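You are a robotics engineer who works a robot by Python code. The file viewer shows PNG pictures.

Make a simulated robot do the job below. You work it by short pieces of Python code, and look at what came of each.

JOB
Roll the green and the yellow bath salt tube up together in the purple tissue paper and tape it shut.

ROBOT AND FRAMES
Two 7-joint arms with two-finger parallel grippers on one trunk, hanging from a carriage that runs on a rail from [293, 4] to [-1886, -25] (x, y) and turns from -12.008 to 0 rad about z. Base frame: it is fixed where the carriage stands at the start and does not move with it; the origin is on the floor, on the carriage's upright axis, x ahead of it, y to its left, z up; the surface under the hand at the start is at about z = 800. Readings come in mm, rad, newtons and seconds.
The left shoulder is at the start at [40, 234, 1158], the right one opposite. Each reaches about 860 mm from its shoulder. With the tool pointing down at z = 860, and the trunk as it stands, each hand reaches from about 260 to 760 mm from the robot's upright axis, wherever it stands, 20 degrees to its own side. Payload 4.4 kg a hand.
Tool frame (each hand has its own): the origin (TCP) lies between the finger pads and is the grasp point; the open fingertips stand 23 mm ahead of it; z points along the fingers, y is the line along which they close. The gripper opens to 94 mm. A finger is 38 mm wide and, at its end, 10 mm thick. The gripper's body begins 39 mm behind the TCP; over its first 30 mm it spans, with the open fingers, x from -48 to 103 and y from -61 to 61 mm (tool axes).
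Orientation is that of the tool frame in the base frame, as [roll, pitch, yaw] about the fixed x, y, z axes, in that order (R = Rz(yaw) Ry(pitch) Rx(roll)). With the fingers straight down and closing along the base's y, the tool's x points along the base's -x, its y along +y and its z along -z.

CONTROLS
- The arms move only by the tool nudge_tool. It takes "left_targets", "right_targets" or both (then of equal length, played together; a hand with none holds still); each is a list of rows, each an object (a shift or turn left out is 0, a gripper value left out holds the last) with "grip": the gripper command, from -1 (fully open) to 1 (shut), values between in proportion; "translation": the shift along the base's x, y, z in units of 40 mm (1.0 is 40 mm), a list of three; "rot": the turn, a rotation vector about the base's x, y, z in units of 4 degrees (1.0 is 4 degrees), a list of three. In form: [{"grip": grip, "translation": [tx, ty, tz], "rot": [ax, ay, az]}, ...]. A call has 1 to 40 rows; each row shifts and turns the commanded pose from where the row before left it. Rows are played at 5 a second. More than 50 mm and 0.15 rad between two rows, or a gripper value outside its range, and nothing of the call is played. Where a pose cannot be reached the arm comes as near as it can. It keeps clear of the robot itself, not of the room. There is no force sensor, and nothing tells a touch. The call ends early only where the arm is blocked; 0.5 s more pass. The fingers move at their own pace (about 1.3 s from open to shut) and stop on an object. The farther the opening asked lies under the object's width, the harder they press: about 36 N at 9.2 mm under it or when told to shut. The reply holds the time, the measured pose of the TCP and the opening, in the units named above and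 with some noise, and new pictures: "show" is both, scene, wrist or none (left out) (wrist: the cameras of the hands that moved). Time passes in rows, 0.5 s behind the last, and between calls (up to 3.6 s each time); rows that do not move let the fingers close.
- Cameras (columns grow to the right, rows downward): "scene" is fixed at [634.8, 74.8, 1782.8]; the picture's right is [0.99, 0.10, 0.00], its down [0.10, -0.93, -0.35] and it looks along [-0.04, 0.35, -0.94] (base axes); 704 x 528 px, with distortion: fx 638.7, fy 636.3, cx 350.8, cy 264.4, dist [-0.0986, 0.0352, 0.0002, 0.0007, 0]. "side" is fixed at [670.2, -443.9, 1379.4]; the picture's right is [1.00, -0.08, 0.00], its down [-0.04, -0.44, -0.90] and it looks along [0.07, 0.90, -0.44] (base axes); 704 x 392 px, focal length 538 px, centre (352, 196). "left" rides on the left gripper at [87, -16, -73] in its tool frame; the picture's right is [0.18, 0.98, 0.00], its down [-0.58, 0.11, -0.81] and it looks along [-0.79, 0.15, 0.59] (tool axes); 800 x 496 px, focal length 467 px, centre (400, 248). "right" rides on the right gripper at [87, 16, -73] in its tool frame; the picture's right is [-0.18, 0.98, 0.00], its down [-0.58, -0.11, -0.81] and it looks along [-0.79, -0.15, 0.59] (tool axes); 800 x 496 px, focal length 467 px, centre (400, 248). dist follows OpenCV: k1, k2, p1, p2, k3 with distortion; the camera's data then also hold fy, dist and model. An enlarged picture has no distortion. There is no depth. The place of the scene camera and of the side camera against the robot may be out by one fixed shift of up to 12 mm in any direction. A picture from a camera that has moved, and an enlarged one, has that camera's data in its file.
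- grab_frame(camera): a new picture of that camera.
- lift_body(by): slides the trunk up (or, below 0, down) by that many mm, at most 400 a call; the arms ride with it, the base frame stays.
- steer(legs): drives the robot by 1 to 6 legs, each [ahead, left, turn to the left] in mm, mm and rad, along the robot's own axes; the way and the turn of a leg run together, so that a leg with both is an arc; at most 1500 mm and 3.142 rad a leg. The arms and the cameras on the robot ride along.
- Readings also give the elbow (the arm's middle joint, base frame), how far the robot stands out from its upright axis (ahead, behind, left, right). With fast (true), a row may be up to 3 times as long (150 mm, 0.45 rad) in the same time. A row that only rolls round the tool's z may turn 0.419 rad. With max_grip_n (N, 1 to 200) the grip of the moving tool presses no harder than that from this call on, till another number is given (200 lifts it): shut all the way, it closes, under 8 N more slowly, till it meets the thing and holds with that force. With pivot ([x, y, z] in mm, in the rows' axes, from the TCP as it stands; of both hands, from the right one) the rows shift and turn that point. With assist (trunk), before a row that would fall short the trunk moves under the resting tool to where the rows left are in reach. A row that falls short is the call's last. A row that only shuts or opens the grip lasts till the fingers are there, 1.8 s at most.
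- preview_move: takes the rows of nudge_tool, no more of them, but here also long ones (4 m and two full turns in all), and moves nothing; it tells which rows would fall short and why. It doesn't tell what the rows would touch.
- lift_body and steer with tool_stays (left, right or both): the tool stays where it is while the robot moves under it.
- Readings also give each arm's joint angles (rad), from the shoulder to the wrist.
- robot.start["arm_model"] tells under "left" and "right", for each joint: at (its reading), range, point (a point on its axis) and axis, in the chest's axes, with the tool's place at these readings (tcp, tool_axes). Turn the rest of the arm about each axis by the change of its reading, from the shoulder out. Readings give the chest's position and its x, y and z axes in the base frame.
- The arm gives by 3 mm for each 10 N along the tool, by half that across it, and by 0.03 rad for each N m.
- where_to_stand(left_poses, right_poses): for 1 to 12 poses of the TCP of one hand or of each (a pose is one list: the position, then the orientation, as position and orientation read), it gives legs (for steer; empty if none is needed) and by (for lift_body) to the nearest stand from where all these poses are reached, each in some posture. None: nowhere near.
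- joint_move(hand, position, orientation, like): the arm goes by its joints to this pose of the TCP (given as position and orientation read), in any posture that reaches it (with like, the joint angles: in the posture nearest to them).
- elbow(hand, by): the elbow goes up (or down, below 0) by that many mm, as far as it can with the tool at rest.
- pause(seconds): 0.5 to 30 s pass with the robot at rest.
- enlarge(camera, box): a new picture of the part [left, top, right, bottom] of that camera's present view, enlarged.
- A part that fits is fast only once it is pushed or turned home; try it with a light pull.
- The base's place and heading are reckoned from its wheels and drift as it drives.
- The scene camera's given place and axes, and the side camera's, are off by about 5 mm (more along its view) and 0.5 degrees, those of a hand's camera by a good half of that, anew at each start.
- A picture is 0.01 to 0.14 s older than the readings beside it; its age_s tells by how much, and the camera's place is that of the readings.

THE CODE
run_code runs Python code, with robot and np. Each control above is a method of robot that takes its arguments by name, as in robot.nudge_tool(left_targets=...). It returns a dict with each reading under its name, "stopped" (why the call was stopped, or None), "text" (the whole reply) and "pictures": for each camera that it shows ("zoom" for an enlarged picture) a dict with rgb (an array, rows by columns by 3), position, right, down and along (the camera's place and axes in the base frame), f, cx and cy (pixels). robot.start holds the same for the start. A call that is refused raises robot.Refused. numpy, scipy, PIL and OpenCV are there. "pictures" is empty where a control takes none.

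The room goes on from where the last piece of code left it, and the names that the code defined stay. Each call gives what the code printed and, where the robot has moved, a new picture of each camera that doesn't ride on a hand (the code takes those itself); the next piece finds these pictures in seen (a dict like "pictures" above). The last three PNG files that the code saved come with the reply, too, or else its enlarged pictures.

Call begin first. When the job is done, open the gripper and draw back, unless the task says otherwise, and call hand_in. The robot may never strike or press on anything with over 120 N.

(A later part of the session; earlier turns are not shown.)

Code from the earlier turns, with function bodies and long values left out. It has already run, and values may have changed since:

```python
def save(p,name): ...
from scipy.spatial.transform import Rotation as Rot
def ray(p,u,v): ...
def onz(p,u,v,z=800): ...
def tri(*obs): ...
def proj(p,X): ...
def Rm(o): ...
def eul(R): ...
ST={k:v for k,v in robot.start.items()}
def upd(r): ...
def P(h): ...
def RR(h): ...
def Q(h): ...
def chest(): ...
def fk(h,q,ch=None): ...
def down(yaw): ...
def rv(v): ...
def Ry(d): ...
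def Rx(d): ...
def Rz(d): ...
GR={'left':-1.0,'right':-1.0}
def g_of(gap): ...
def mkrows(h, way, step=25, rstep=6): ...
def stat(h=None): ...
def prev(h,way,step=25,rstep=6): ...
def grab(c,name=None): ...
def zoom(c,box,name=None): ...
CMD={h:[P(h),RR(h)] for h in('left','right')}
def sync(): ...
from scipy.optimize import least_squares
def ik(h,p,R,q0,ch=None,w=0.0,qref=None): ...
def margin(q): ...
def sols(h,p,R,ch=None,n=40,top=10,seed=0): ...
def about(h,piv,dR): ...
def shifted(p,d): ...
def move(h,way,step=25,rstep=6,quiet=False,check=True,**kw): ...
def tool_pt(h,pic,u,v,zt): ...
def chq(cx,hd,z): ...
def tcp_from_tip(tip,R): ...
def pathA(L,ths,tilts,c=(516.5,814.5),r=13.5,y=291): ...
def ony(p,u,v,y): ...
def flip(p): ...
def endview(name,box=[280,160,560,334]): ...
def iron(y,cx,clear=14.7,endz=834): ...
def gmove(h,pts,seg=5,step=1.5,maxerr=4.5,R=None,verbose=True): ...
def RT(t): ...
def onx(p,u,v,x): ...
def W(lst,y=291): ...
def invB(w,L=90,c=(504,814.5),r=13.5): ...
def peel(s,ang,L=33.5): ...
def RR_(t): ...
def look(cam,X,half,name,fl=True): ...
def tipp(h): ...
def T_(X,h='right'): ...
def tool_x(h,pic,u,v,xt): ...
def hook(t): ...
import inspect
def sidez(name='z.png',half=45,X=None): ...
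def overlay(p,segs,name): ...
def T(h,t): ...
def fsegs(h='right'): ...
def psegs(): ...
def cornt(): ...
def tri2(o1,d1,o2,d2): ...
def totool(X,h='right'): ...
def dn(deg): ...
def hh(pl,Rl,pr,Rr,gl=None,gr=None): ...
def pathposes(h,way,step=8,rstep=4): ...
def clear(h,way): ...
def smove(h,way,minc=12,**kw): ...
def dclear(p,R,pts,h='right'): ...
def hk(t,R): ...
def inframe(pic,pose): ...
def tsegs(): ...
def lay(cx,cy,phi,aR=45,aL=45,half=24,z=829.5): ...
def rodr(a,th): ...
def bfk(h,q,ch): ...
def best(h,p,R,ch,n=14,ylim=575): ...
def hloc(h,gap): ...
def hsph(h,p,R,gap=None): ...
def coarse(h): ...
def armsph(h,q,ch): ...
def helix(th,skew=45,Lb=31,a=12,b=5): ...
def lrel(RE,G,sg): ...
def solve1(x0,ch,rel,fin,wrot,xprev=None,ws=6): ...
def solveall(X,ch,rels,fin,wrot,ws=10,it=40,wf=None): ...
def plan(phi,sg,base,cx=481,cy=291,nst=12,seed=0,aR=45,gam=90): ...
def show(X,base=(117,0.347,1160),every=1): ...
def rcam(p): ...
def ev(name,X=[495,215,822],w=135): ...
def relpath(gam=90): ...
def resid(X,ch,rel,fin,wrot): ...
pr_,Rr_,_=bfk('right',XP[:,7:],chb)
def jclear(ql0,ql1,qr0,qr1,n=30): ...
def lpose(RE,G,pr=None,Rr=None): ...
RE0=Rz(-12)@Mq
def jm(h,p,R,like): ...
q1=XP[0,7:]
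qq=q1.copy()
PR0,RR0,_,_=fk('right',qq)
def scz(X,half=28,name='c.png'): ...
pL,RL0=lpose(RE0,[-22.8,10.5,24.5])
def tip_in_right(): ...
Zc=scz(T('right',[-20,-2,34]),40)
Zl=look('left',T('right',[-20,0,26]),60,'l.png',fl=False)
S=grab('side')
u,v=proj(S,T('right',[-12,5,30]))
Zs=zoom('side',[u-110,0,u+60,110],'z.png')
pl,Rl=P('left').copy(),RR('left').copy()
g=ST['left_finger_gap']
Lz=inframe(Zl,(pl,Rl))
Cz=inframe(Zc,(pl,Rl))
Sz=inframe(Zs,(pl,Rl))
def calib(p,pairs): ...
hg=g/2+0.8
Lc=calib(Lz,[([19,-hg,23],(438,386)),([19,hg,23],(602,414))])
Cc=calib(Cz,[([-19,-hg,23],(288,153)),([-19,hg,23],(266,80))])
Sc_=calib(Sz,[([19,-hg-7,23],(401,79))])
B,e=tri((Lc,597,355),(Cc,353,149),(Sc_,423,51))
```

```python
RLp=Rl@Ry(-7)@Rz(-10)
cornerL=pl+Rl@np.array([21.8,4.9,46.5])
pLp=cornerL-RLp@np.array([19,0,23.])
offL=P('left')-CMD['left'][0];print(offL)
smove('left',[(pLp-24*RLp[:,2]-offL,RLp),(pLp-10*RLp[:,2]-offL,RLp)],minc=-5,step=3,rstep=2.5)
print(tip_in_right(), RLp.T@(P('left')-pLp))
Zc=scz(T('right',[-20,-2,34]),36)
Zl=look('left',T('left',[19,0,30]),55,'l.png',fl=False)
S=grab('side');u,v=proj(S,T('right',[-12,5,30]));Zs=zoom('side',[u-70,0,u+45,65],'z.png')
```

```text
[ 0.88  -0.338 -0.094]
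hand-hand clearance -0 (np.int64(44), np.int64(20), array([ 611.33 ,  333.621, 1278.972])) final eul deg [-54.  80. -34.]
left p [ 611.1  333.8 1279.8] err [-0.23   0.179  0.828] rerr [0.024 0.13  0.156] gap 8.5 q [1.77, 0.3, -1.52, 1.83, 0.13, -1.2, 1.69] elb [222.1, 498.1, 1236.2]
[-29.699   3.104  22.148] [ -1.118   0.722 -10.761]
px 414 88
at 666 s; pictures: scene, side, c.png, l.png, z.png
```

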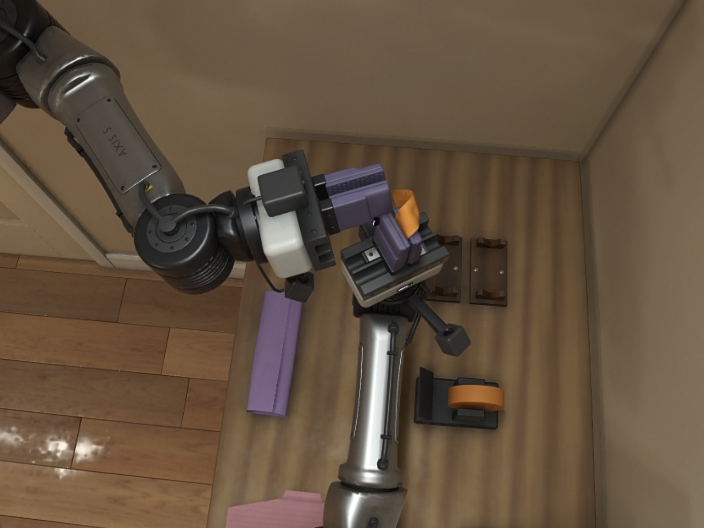

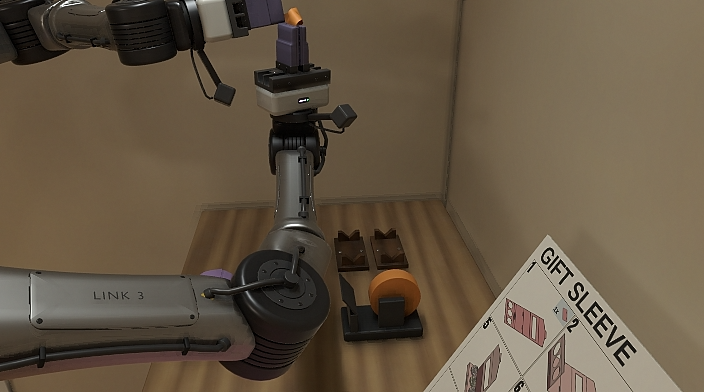

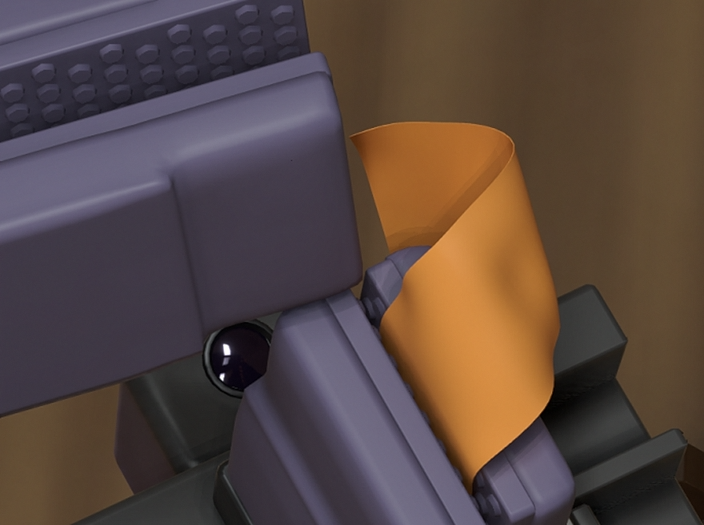

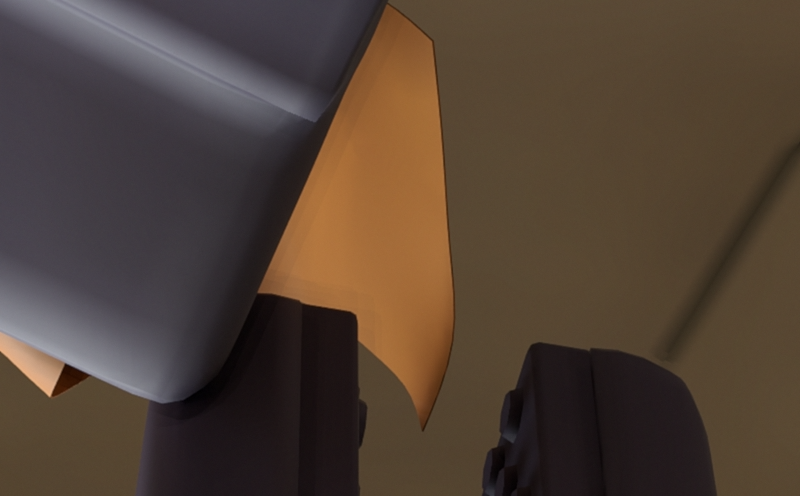

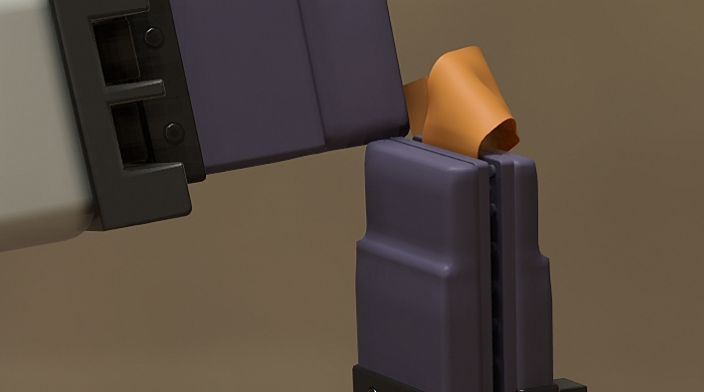

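```python
gmove('left',[CMD['left'][0]+10.0*RLp[:,2]],seg=3.5,step=1.2,maxerr=3.5)
print(tip_in_right(), RLp.T@(P('left')-pLp));stat()
Zc=scz(T('right',[-20,-2,34]),36)
Zl=look('left',T('left',[19,0,24]),55,'l.png',fl=False)
S=grab('side');u,v=proj(S,T('right',[-12,5,30]));Zs=zoom('side',[u-70,0,u+45,65],'z.png')
```

```text
[ 614.4  334.7 1279. ] [-0.036 -0.081 -0.31 ]
   [ 617.1  336.8 1278.8] [-0.443  0.859 -0.848]
   [ 619.6  336.9 1279.8] [-1.05  -0.201 -0.185]
[-27.714  11.857  22.248] [-0.201  0.783 -1.76 ]
left p [ 619.6  336.9 1279.8] err [-1.05  -0.201 -0.185] rerr [0.073 0.305 0.266] gap 8.5 q [1.79, 0.28, -1.53, 1.79, 0.14, -1.17, 1.7] elb [222.6, 496.7, 1239.7]
right p [ 648.   314.  1240.2] err [ 0.65   0.583 -0.235] rerr [-0.312  0.143  0.007] gap 1.4 q [1.15, 0.32, -1.1, 1.35, 1.13, 1.39, -2.59] elb [619.6, -4.3, 1026.5]
px 419 97
at 669 s; pictures: scene, side, c.png, l.png, z.png
```

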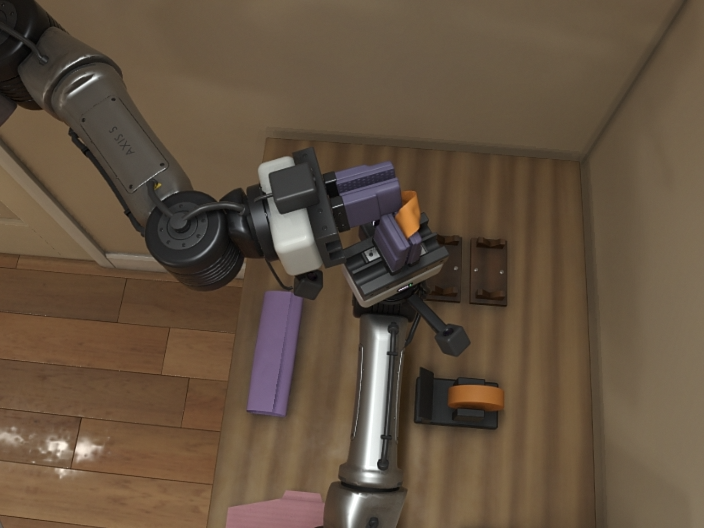

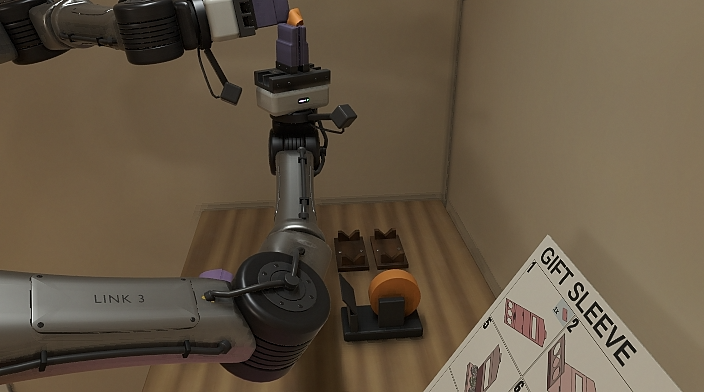

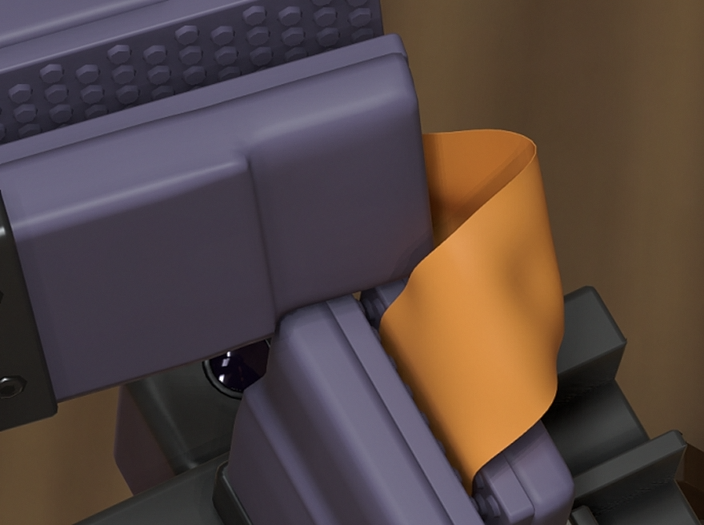

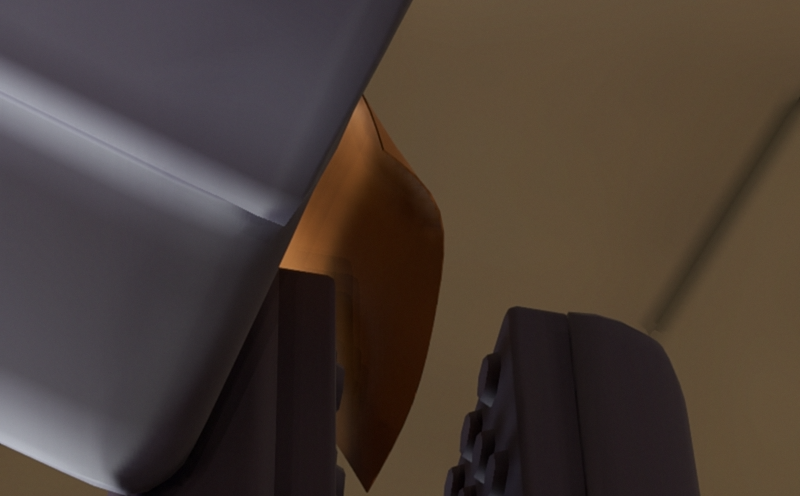

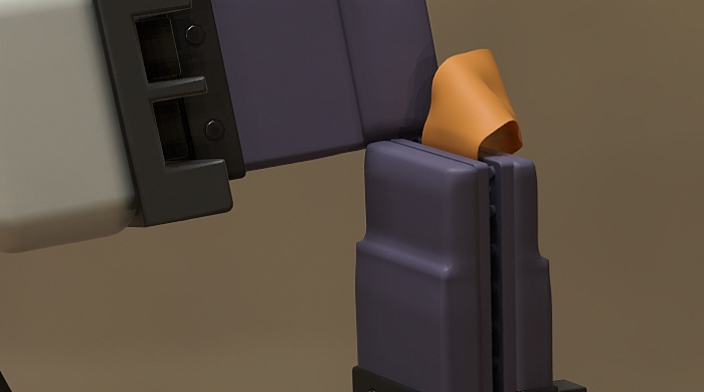

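```python
Lz=inframe(Zl,(P('left'),RR('left')));hg=ST['left_finger_gap']/2+0.8
Lc=calib(Lz,[([19,-hg,23],(335,277)),([19,hg,23],(512,307))])
for z in (15,17,19,21): print(z,'B',onz(Lc,367,491,z),'edge',onz(Lc,440,280,z),'A',onz(Lc,383,150,z))
```

```text
shift [-1.073 -1.628] res [-2.1  0.3  2.1 -0.3]
15 B [11.516 -1.697 15.   ] edge [25.642 -0.967 15.   ] A [32.171 -5.263 15.   ]
17 B [ 9.764 -1.306 17.   ] edge [24.212 -0.56  17.   ] A [30.889 -4.954 17.   ]
19 B [ 8.012 -0.915 19.   ] edge [22.782 -0.152 19.   ] A [29.608 -4.644 19.   ]
21 B [ 6.259 -0.524 21.   ] edge [21.351  0.255 21.   ] A [28.326 -4.335 21.   ]
at 669 s; pictures: none, as the robot has not moved
```

```python
gmove('left',[CMD['left'][0]+3.2*RLp[:,2]+0.6*RLp[:,1]],seg=3.5,step=1.0,maxerr=3.5)
Zl=look('left',T('left',[19,0,20]),55,'l0.png',fl=False)
move('left',[(None,None,1.0)]*8,max_grip_n=20)
print(tip_in_right());stat()
Zc=scz(T('right',[-20,-2,34]),36)
Zl=look('left',T('left',[19,0,20]),55,'l.png',fl=False)
```

```text
[ 621.7  337.1 1278. ] [-1.732 -1.675 -2.224]
px 414 104
left p [ 622.4  336.2 1279.4] err [-1.032 -2.575 -0.824] rerr [-0.235  0.176 -0.667] gap 1.5 q [1.78, 0.28, -1.53, 1.78, 0.14, -1.16, 1.7] elb [223.5, 496.3, 1239.2]
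[-26.289  13.431  20.965]
left p [ 622.4  336.2 1279.4] err [-1.032 -2.575 -0.824] rerr [-0.235  0.176 -0.667] gap 1.5 q [1.78, 0.28, -1.53, 1.78, 0.14, -1.16, 1.7] elb [223.5, 496.3, 1239.2]
right p [ 648.7  313.1 1241.2] err [ 1.35  -0.317  0.765] rerr [-0.373  0.24  -0.275] gap 1.4 q [1.15, 0.32, -1.1, 1.35, 1.13, 1.39, -2.59] elb [619.6, -4.3, 1026.5]
px 419 103
at 673 s; pictures: scene, side, l0.png, c.png, l.png
```

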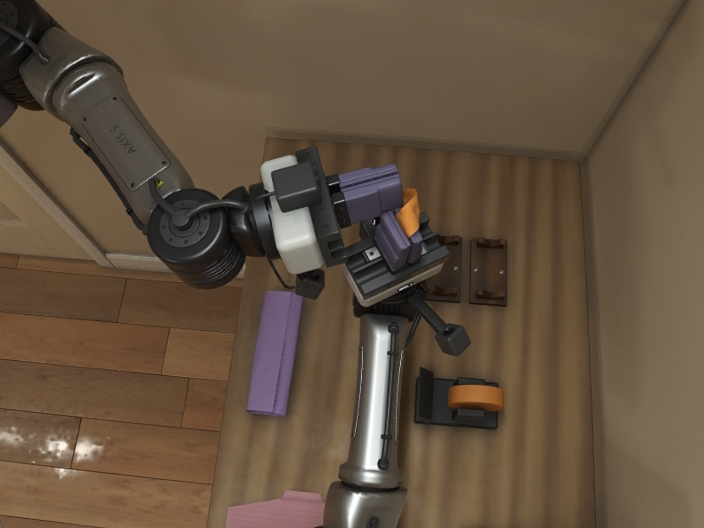

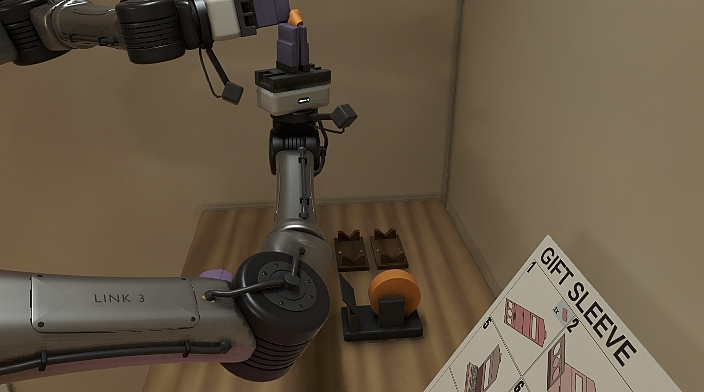

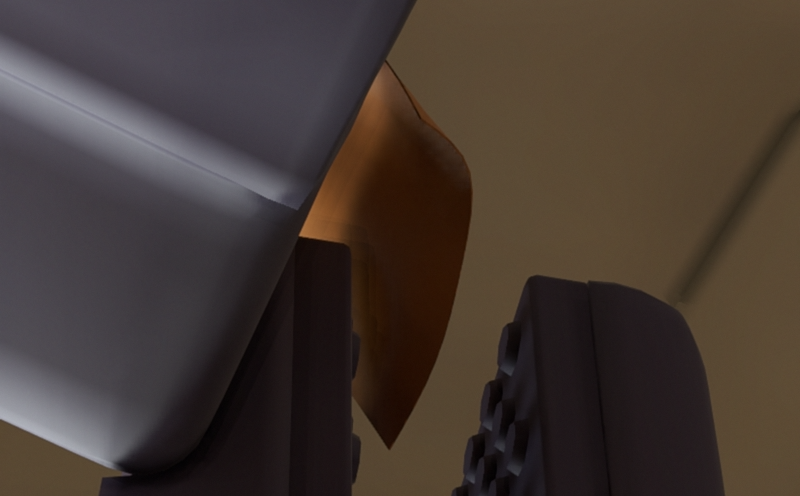

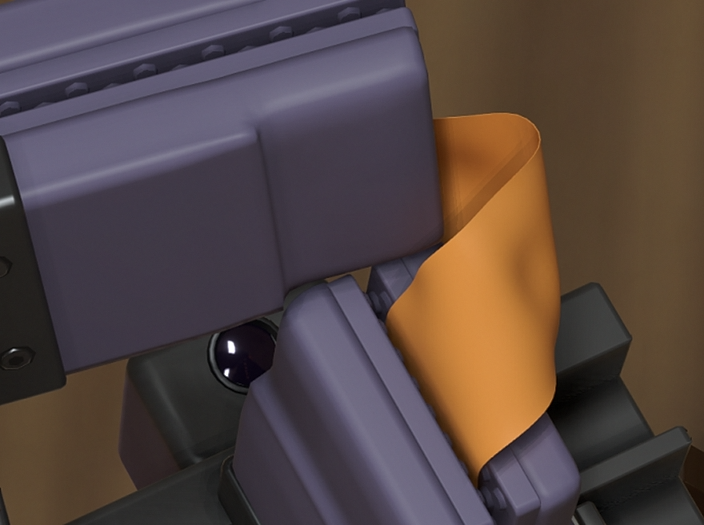

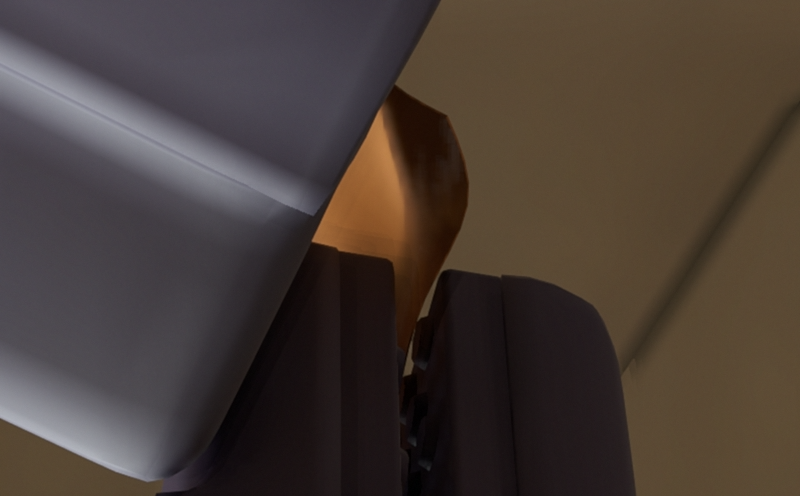

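```python
from scipy.spatial.transform import Slerp
def interp(a,b,f):
    v=Rot.from_matrix(b[1]@a[1].T).as_rotvec();return a[0]*(1-f)+b[0]*f,Rot.from_rotvec(v*f).as_matrix()@a[1]
def left_from(Rp,E):
    G,RE=E;return Rp[0]+Rp[1]@(G-21.5*RE[:,0]+23*RE[:,2]),Rp[1]@RE@np.diag([1,-1,-1.])
def curE(cmd=False):
    pl,Rl,pr,Rr=(CMD['left'][0],CMD['left'][1],CMD['right'][0],CMD['right'][1]) if cmd else (P('left'),RR('left'),P('right'),RR('right'))
    return Rr.T@(pl+Rl@np.array([21.5,0,23])-pr),Rr.T@Rl@np.diag([1,-1,-1.])
def both(seq,gl=None,gr=None,minc=5,dry=False,**kw):
    rows={'left':[],'right':[]};cur={h:(CMD[h][0].copy(),CMD[h][1].copy()) for h in rows};m=1e9
    g={'left':GR['left'] if gl is None else gl,'right':GR['right'] if gr is None else gr}
    for L,R in seq:
        for h,t in (('left',L),('right',R)):
            v=Rot.from_matrix(t[1]@cur[h][1].T).as_rotvec()
            rows[h].append({'grip':float(g[h]),'translation':((t[0]-cur[h][0])/40).tolist(),'rot':(np.degrees(v)/4).tolist()});cur[h]=t
        a,ra=hsph('left',*L);b,rb=hsph('right',*R);D=np.linalg.norm(a[:,None]-b[None],axis=2)-ra[:,None]-rb[None];D[:12,:12]=99;D[10:16,:16]=99;D[:16,10:16]=99;m=min(m,D.min())
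    print('rows',len(seq),'body clearance %.0f'%m)
    if m<minc: raise RuntimeError('too near')
    assert len(seq)<=40
    t=robot.preview_move(left_targets=rows['left'],right_targets=rows['right'])['text']
    if 'every row is in reach' not in t or dry: print(t)
    if dry: return
    if 'every row is in reach' not in t: raise RuntimeError('reach')
    r=upd(robot.nudge_tool(left_targets=rows['left'],right_targets=rows['right'],**kw))
    if r['stopped']:
        print(r['text'])
        for h in rows: CMD[h]=[P(h).copy(),RR(h).copy()]
        raise RuntimeError('stopped')
    for h in rows: CMD[h]=[cur[h][0].copy(),cur[h][1].copy()];GR[h]=g[h]
    stat();print('G',curE()[0].round(1),'|G-root| %.1f'%np.linalg.norm(curE()[0]-np.array([0,0,23])))
def seg(keys,n):
    # keys: list of (rightpose,E); starts from the commanded state
    a=((CMD['right'][0].copy(),CMD['right'][1].copy()),curE(True));out=[]
    for b in keys:
        for i in range(1,n+1):
            Rp=interp(a[0],b[0],i/n);E=interp(a[1],b[1],i/n);out.append((left_from(Rp,E),Rp))
        a=b
    return out
KE=[(G,R) for R,G in relpath()]
E0=curE(True);print(E0[0],E0[1].round(2))
dv=Rot.from_matrix(CMD['right'][1]@Rr_[0].T).as_rotvec();dp=CMD['right'][0]-pr_[0]
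KR=[(pr_[i]+dp*max(0,1-i/8),Rot.from_rotvec(dv*max(0,1-i/8)).as_matrix()@Rr_[i]) for i in range(len(KE))]
for k in KE: print(k[0].round(0),end=' ')
both(seg([(KR[0],(E0[0]+np.array([-3,0,5]),E0[1]))],3)+[],dry=False)
both(seg([(KR[1],(KE[1][0]+np.array([0,0,2]),KE[1][1]))],10))
Zc=scz(T('right',[-15,5,38]),46)
Zl=look('left',T('left',[19,0,28]),80,'l.png',fl=False)
```

```text
[-26.773  17.28   20.015] [[ 0.2   0.96 -0.21]
 [ 0.07 -0.22 -0.97]
 [-0.98  0.18 -0.12]]
[-22.  10.  24.] [-27.  11.  32.] [-25.  12.  40.] [-19.  13.  49.] [-17.  16.  51.] [-13.  17.  54.] [-10.  17.  58.] [-6. 15. 61.] [-3. 12. 65.] [-1.  7. 67.] [ 0.  0. 67.] [ 0. -9. 66.] [  0. -17.  64.] [  0. -24.  60.] [  0. -31.  54.] rows 3 body clearance -12
Traceback (most recent call last):
  File "code153", line 44, in <module>
    both(seg([(KR[0],(E0[0]+np.array([-3,0,5]),E0[1]))],3)+[],dry=False)
    ~~~~^^^^^^^^^^^^^^^^^^^^^^^^^^^^^^^^^^^^^^^^^^^^^^^^^^^^^^^^^^^^^^^^
  File "code153", line 18, in both
    if m<minc: raise RuntimeError('too near')
               ^^^^^^^^^^^^^^^^^^^^^^^^^^^^^^
RuntimeError: too near
at 673 s; pictures: none, as the robot has not moved
```

```python
src=inspect.getsource(both).replace("D[:12,:12]=99;D[10:16,:16]=99;D[:16,10:16]=99;","D[:20,:20]=99;");exec(src)
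a,ra=hsph('left',P('left'),RR('left'));b,rb=hsph('right',P('right'),RR('right'));D=np.linalg.norm(a[:,None]-b[None],axis=2)-ra[:,None]-rb[None];D[:20,:20]=99
i,j=np.unravel_index(D.argmin(),D.shape);print(D.min(),hloc('left',1.5)[i],hloc('right',1.5)[j])
both(seg([(KR[0],(E0[0]+np.array([-3,0,6]),E0[1]))],3),minc=D.min()-1)
both(seg([(KR[1],(np.array([-28,14,34.]),KE[1][1]))],10),minc=D.min()-1)
Zc=scz(T('right',[-15,5,38]),46)
Zl=look('left',T('left',[19,0,28]),80,'l.png',fl=False)
```

```text
-9.658845870417608 [ 87. -16. -73.  24.] [-22. -40. -62.  25.]
rows 3 body clearance -12
Traceback (most recent call last):
  File "code154", line 4, in <module>
    both(seg([(KR[0],(E0[0]+np.array([-3,0,6]),E0[1]))],3),minc=D.min()-1)
    ~~~~^^^^^^^^^^^^^^^^^^^^^^^^^^^^^^^^^^^^^^^^^^^^^^^^^^^^^^^^^^^^^^^^^^
RuntimeError: too near
at 673 s; pictures: none, as the robot has not moved
```

```python
both(seg([(KR[0],(E0[0]+np.array([-3,-1,6]),E0[1]))],3),minc=-13)
both(seg([(KR[1],(np.array([-28,14,34.]),KE[1][1]))],10),minc=-13)
Zc=scz(T('right',[-15,5,38]),46)
Zl=look('left',T('left',[19,0,28]),80,'l.png',fl=False)
```

```text
rows 3 body clearance -12
left p [ 620.9  339.5 1286.2] err [-0.224 -1.079 -0.144] rerr [-0.081  0.134 -0.138] gap 1.5 q [1.79, 0.29, -1.52, 1.78, 0.15, -1.15, 1.69] elb [221.9, 494.8, 1242.9]
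right p [ 647.8  312.4 1240.6] err [ 0.45  -1.017  0.165] rerr [-0.136  0.188  0.063] gap 1.4 q [1.15, 0.32, -1.1, 1.35, 1.13, 1.39, -2.59] elb [618.8, -1.3, 1025.4]
G [-30.   15.5  25.7] |G-root| 33.9
rows 10 body clearance -9
left p [ 615.1  329.6 1288.2] err [-1.242  0.076 -1.009] rerr [-0.166  0.103 -0.161] gap 1.5 q [1.87, 0.3, -1.57, 1.8, 0.3, -1.11, 1.54] elb [215.6, 494.4, 1271.7]
right p [ 653.3  308.9 1232.9] err [-0.8   -0.836 -1.008] rerr [-0.184  0.122 -0.241] gap 1.4 q [1.18, 0.36, -1.16, 1.33, 1.13, 1.43, -2.17] elb [627.8, -13.2, 1033.7]
G [-28.9  14.1  34. ] |G-root| 34.0
px 420 88
at 676 s; pictures: scene, side, c.png, l.png
```

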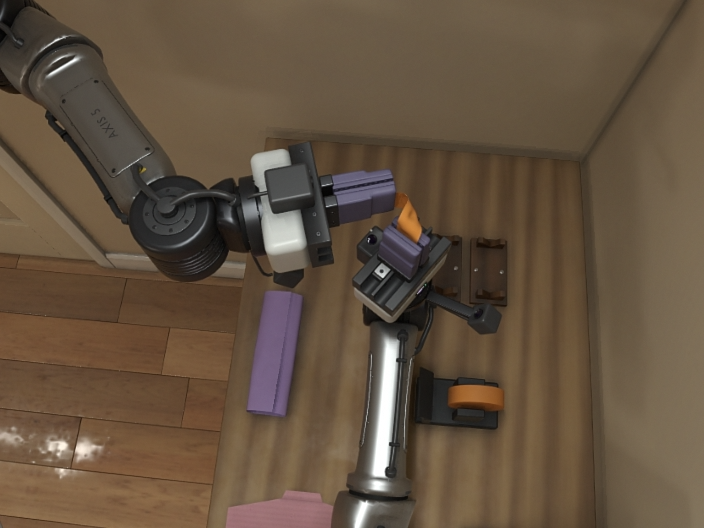

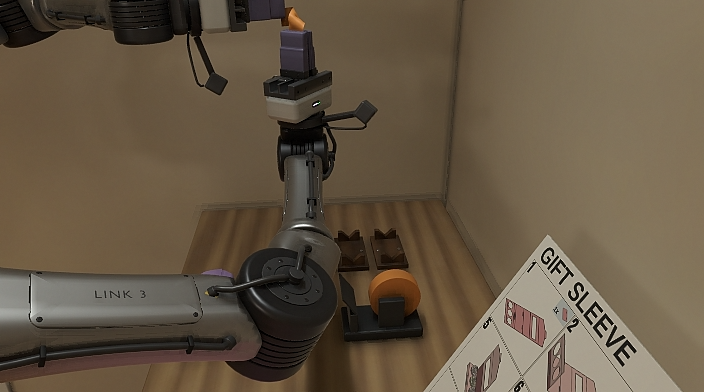

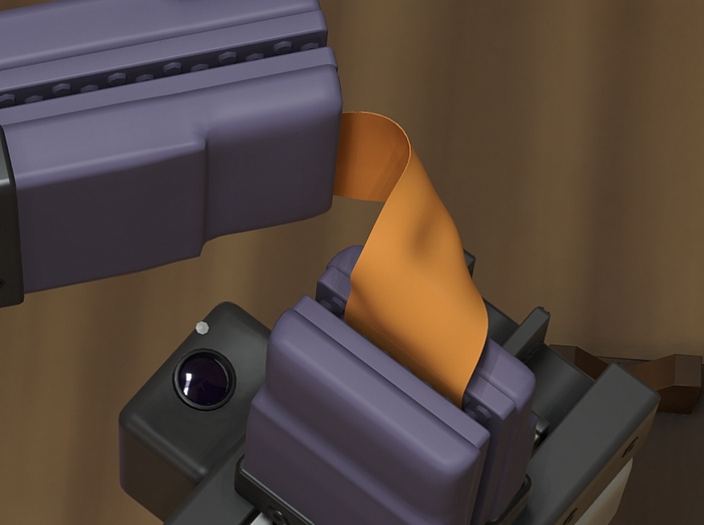

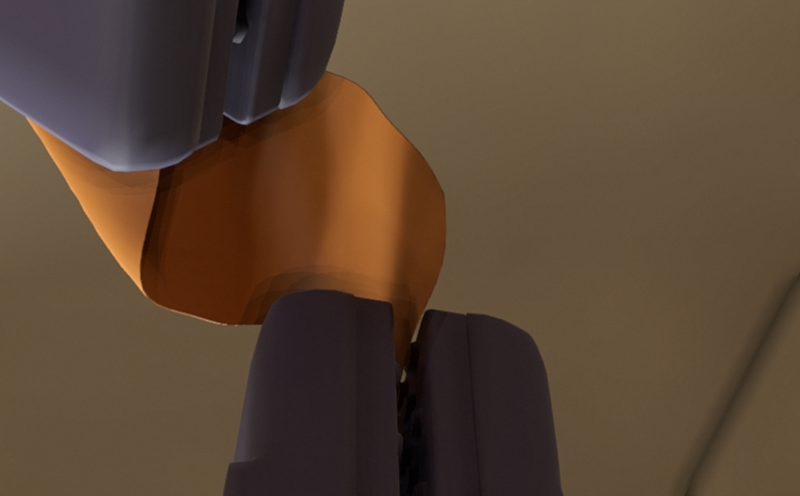

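```python
both(seg([(KR[i],KE[i]) for i in range(2,7)],7),minc=0)
Zc=scz(T('right',[-5,8,42]),46)
Zl=look('left',T('left',[19,0,34]),90,'l.png',fl=False)
```

```text
rows 35 body clearance 23
left p [ 577.1  287.3 1239.3] err [0.341 0.814 0.068] rerr [-0.183 -0.111  0.007] gap 1.4 q [2.02, 0.38, -1.85, 2.0, 0.08, -0.82, 1.18] elb [176.5, 502.3, 1311.7]
right p [ 640.7  290.6 1178.2] err [ 0.675 -1.14   0.032] rerr [0.15  0.037 0.116] gap 1.4 q [1.31, 0.46, -1.5, 1.25, 0.96, 1.64, -0.73] elb [645.3, -40.2, 1071.3]
G [-8.4 18.8 58.1] |G-root| 40.7
px 421 65
at 683 s; pictures: scene, side, c.png, l.png
```

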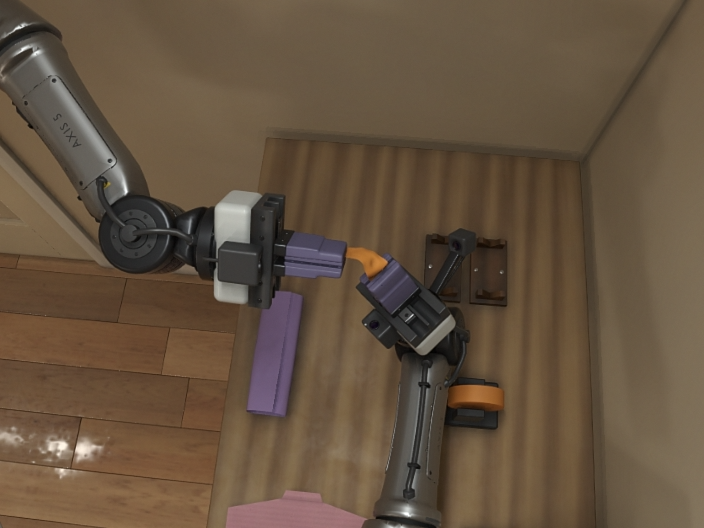

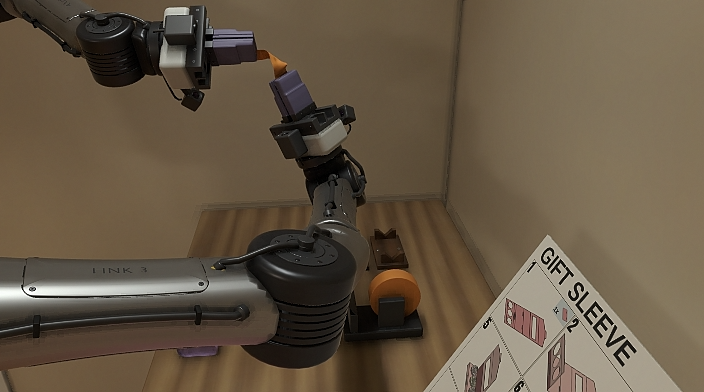

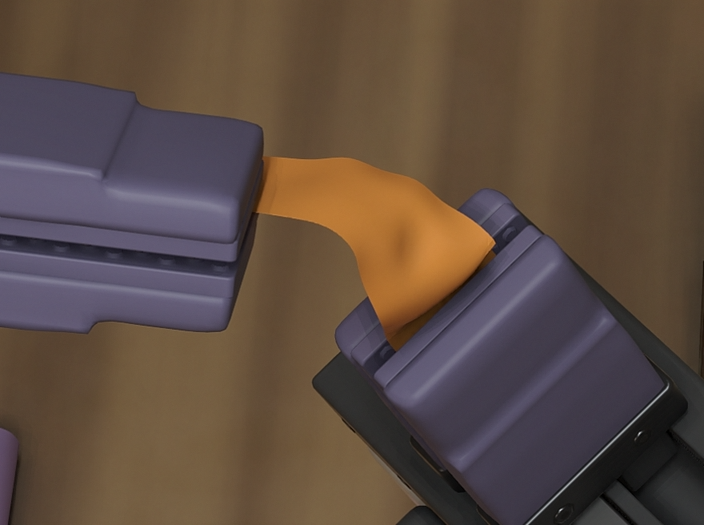

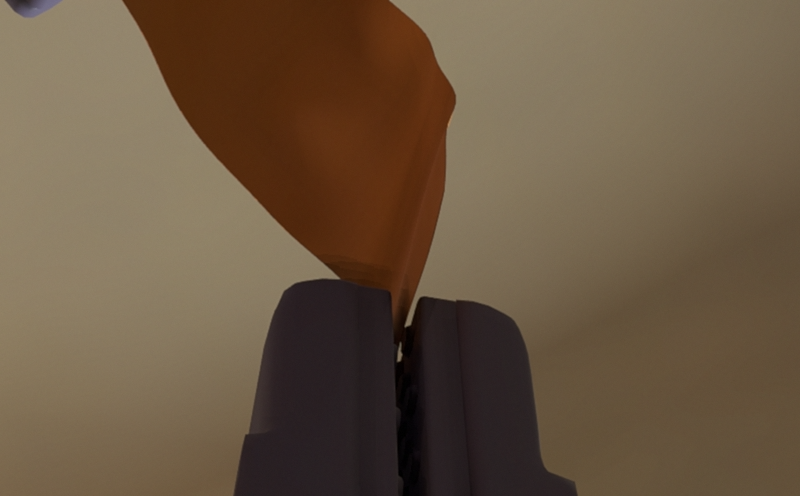

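```python
both(seg([(KR[i],KE[i]) for i in range(7,11)],9),minc=0)
mid=(T('right',[0,0,23])+T('left',[21.5,0,23]))/2
Zc=scz(mid,40)
S=grab('side');u,v=proj(shifted(S,[-5,-11.5,0]),mid);Zs=zoom('side',[u-58,v-32,u+58,v+32],'z.png')
grab('left','l.png');
```

```text
rows 36 body clearance 77
left p [ 517.6  277.4 1102.1] err [-0.761 -0.714  0.629] rerr [-0.102  0.004  0.117] gap 0.1 q [2.24, 0.31, -2.29, 2.13, 0.06, -0.46, 0.74] elb [163.7, 469.9, 1367.7]
right p [ 600.5  277.7 1056.2] err [ 0.292 -1.023 -2.108] rerr [-0.05  -0.03  -0.052] gap 1.4 q [1.44, 0.5, -1.88, 1.18, 0.49, 1.67, -0.25] elb [658.7, -48.4, 1105.6]
G [-0.3 -1.9 69.2] |G-root| 46.3
at 691 s; pictures: scene, side, c.png, z.png, l.png
```

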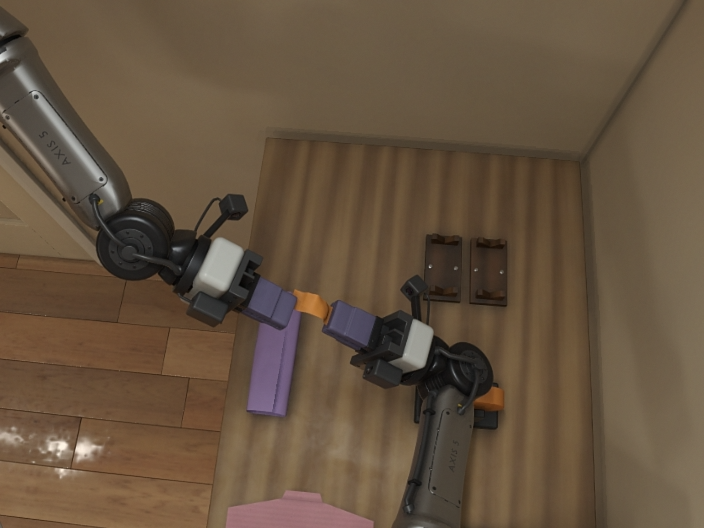

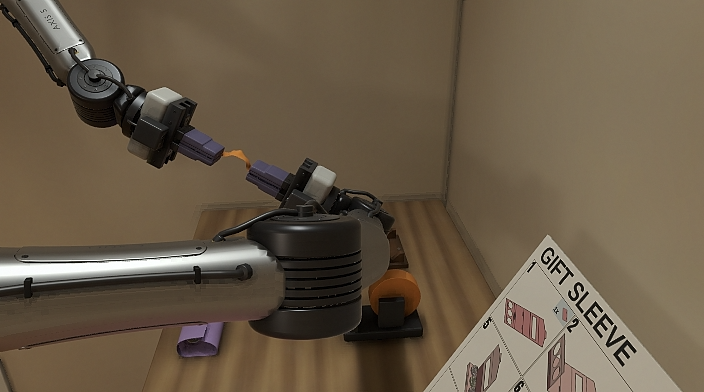

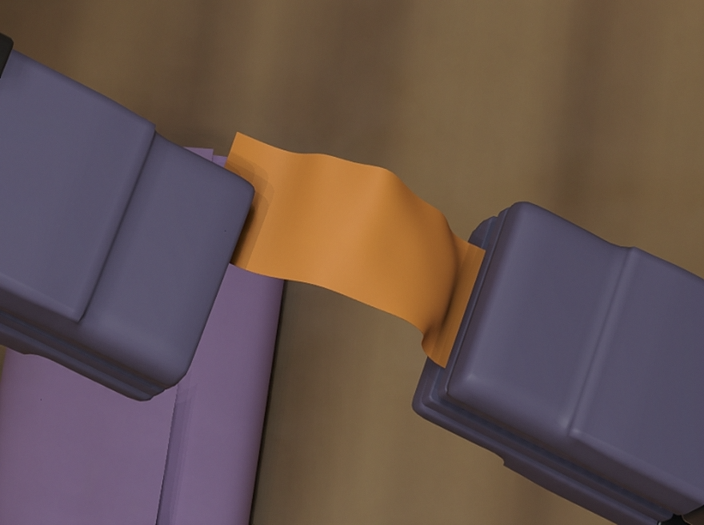

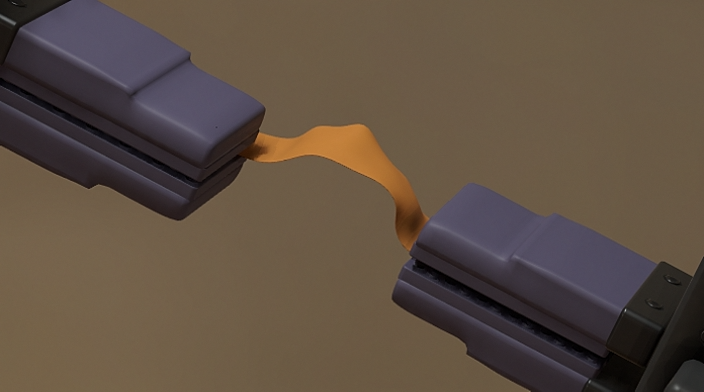

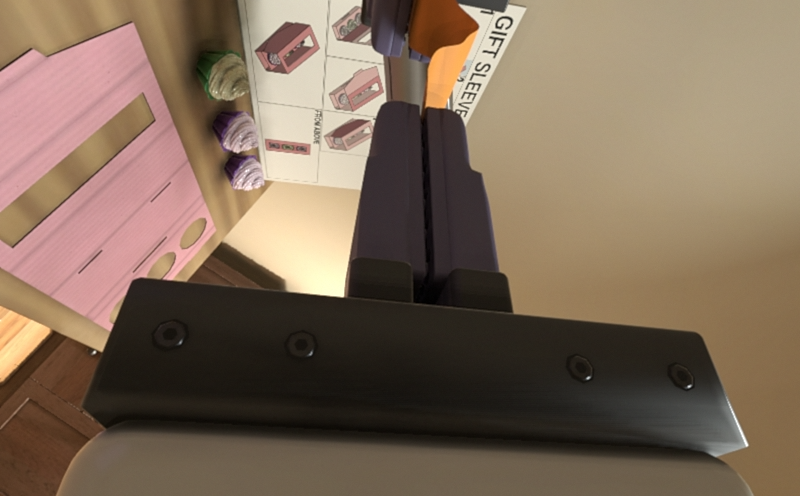

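```python
Zl=look('left',T('left',[19,0,22]),45,'l.png',fl=False)
X=T('left',[19,0,23])
Zc=scz(X,44/2,'c.png')
G=grab('right');u,v=proj(G,X);print(u,v);Zr=zoom('right',[u-80,max(0,v-50),u+80,max(0,v-50)+100],'r.png')
upd(robot.pause(seconds=0.5));print(ST['left_finger_gap'])
```

```text
px 427 105
395.07720492211644 74.40091134961654
0.1
at 692 s; pictures: scene, side, l.png, c.png, r.png
```

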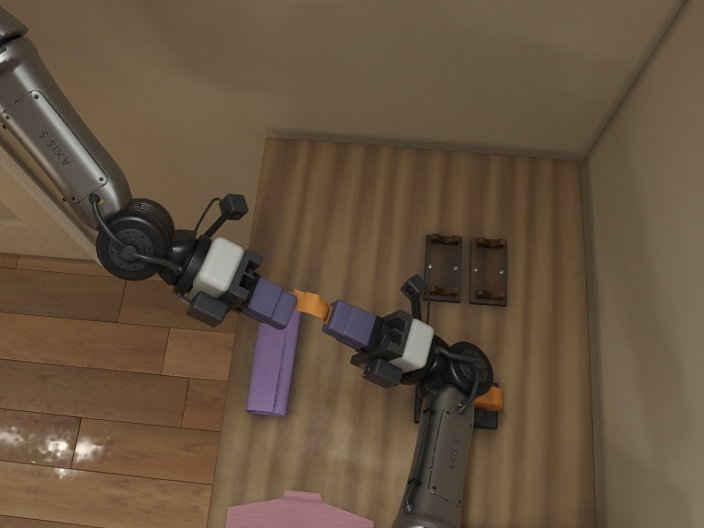

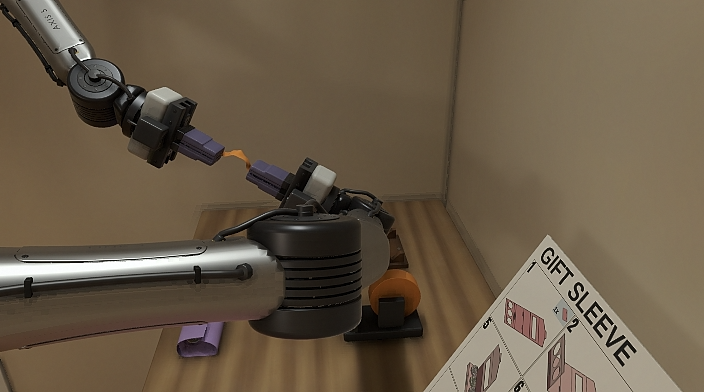

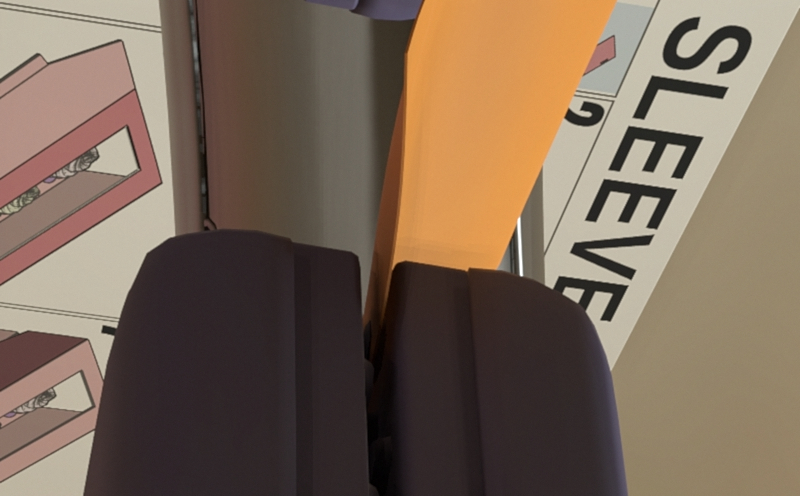

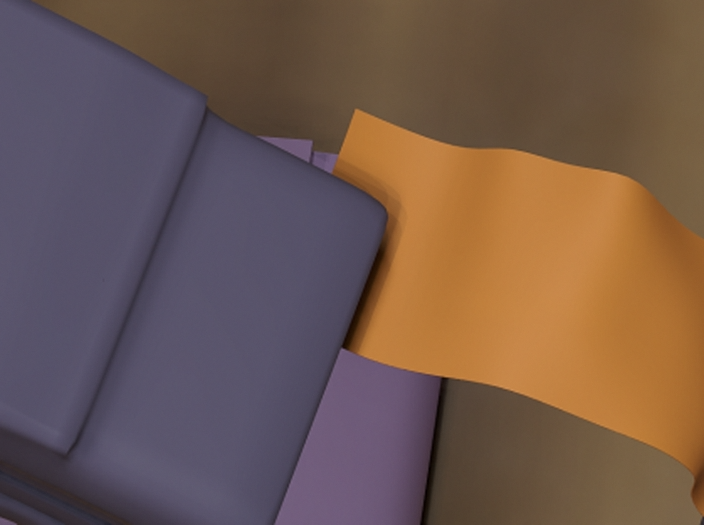

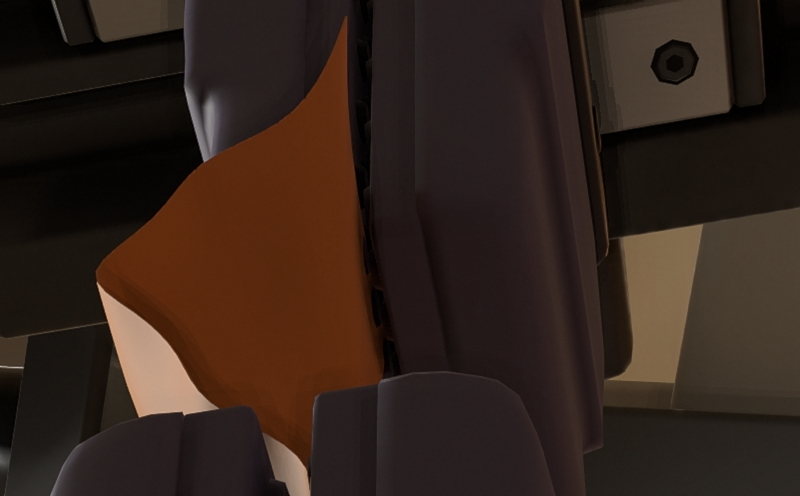

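```python
def Uk(g,ch=47): return (np.array([0,0,23])+ch*Rx(g/2)[:,2],Rx(g))
def rpose(tip,a=45): 
    R=Rz(180)@Ry(-(90-a))@dn(-90);return np.array(tip,float)-R@np.array([0,0,23.]),R
keys=[(KR[11],Uk(22.5,48)),(KR[12],Uk(45,48)),(KR[13],Uk(67.5)),(rpose([518,290,900]),Uk(90)),(rpose([518,290,826]),Uk(90))]
both(seg(keys,7),dry=True)
both(seg(keys[:2],10),minc=0)
def views(half=40):
    global Zc,Zs,Zr
    mid=(T('right',[0,0,23])+T('left',[21.5,0,23]))/2
    Zc=scz(mid,half)
    S=grab('side');u,v=proj(shifted(S,[-5,-11.5,0]),mid);Zs=zoom('side',[u-58,v-32,u+58,v+32],'z.png')
    Zr=flip(zoom('right',[260,0,520,161]));save(Zr,'r.png')
views()
```

```text
rows 35 body clearance 61
every row is in reach
rows 20 body clearance 99
left p [ 493.   286.8 1010.5] err [-0.994  0.364  1.112] rerr [ 0.017 -0.025  0.018] gap 0.2 q [2.18, 0.21, -2.44, 2.15, 0.03, -0.5, 0.64] elb [204.3, 454.2, 1355.3]
right p [584.3 284.6 985.6] err [ 0.14  -2.348 -0.94 ] rerr [ 0.017 -0.026 -0.153] gap 1.4 q [1.55, 0.48, -2.02, 1.21, 0.07, 1.44, -0.46] elb [661.1, -42.9, 1140.9]
G [  2.2 -20.6  68.8] |G-root| 50.3
at 696 s; pictures: scene, side, c.png, z.png, r.png
```

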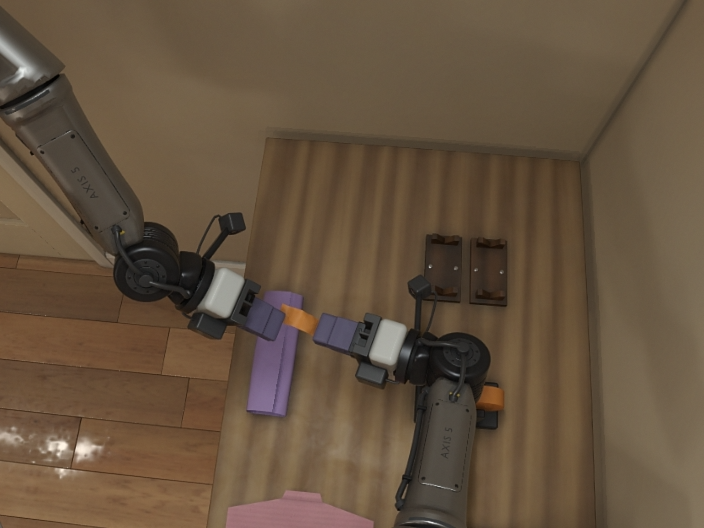

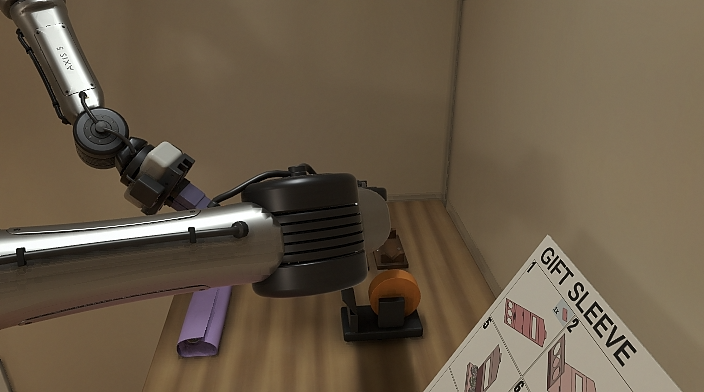

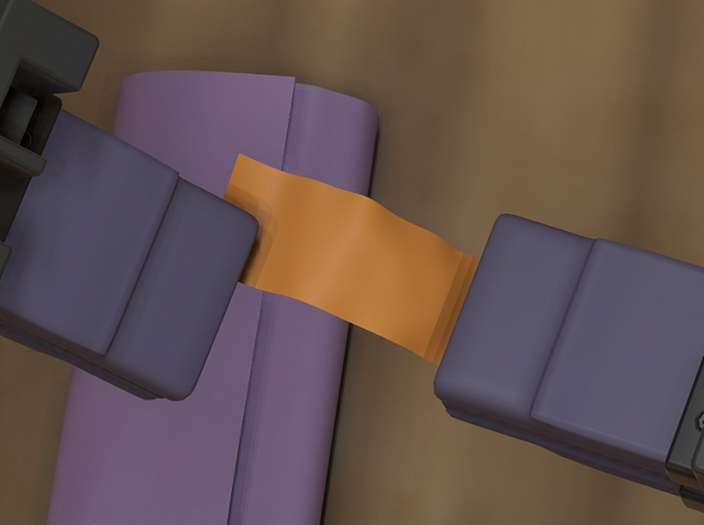

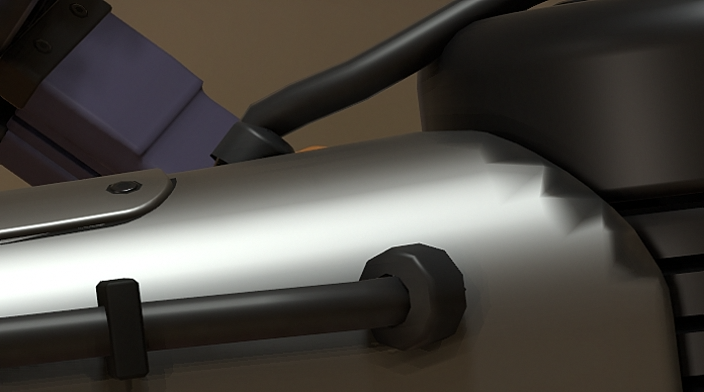

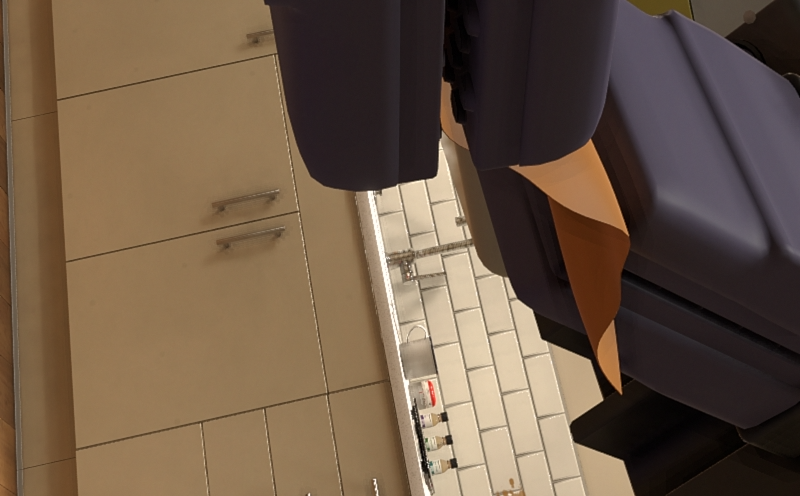

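```python
both(seg(keys[2:4],14),minc=0)
views(44)
```

```text
rows 28 body clearance 61
left p [454.5 268.3 915.9] err [-0.237 -0.2   -0.363] rerr [-0.114 -0.183  0.069] gap 0.2 q [1.84, 0.26, -2.28, 2.22, 0.36, -0.9, 0.33] elb [223.4, 496.3, 1236.5]
right p [535.3 289.5 915.4] err [ 1.037 -0.5   -0.863] rerr [ 0.171 -0.161 -0.447] gap 1.4 q [1.73, 0.33, -2.22, 1.41, -0.4, 1.13, -0.37] elb [640.1, 5.8, 1194.6]
G [ -0.3 -34.6  56.7] |G-root| 48.3
at 702 s; pictures: scene, side, c.png, z.png, r.png
```

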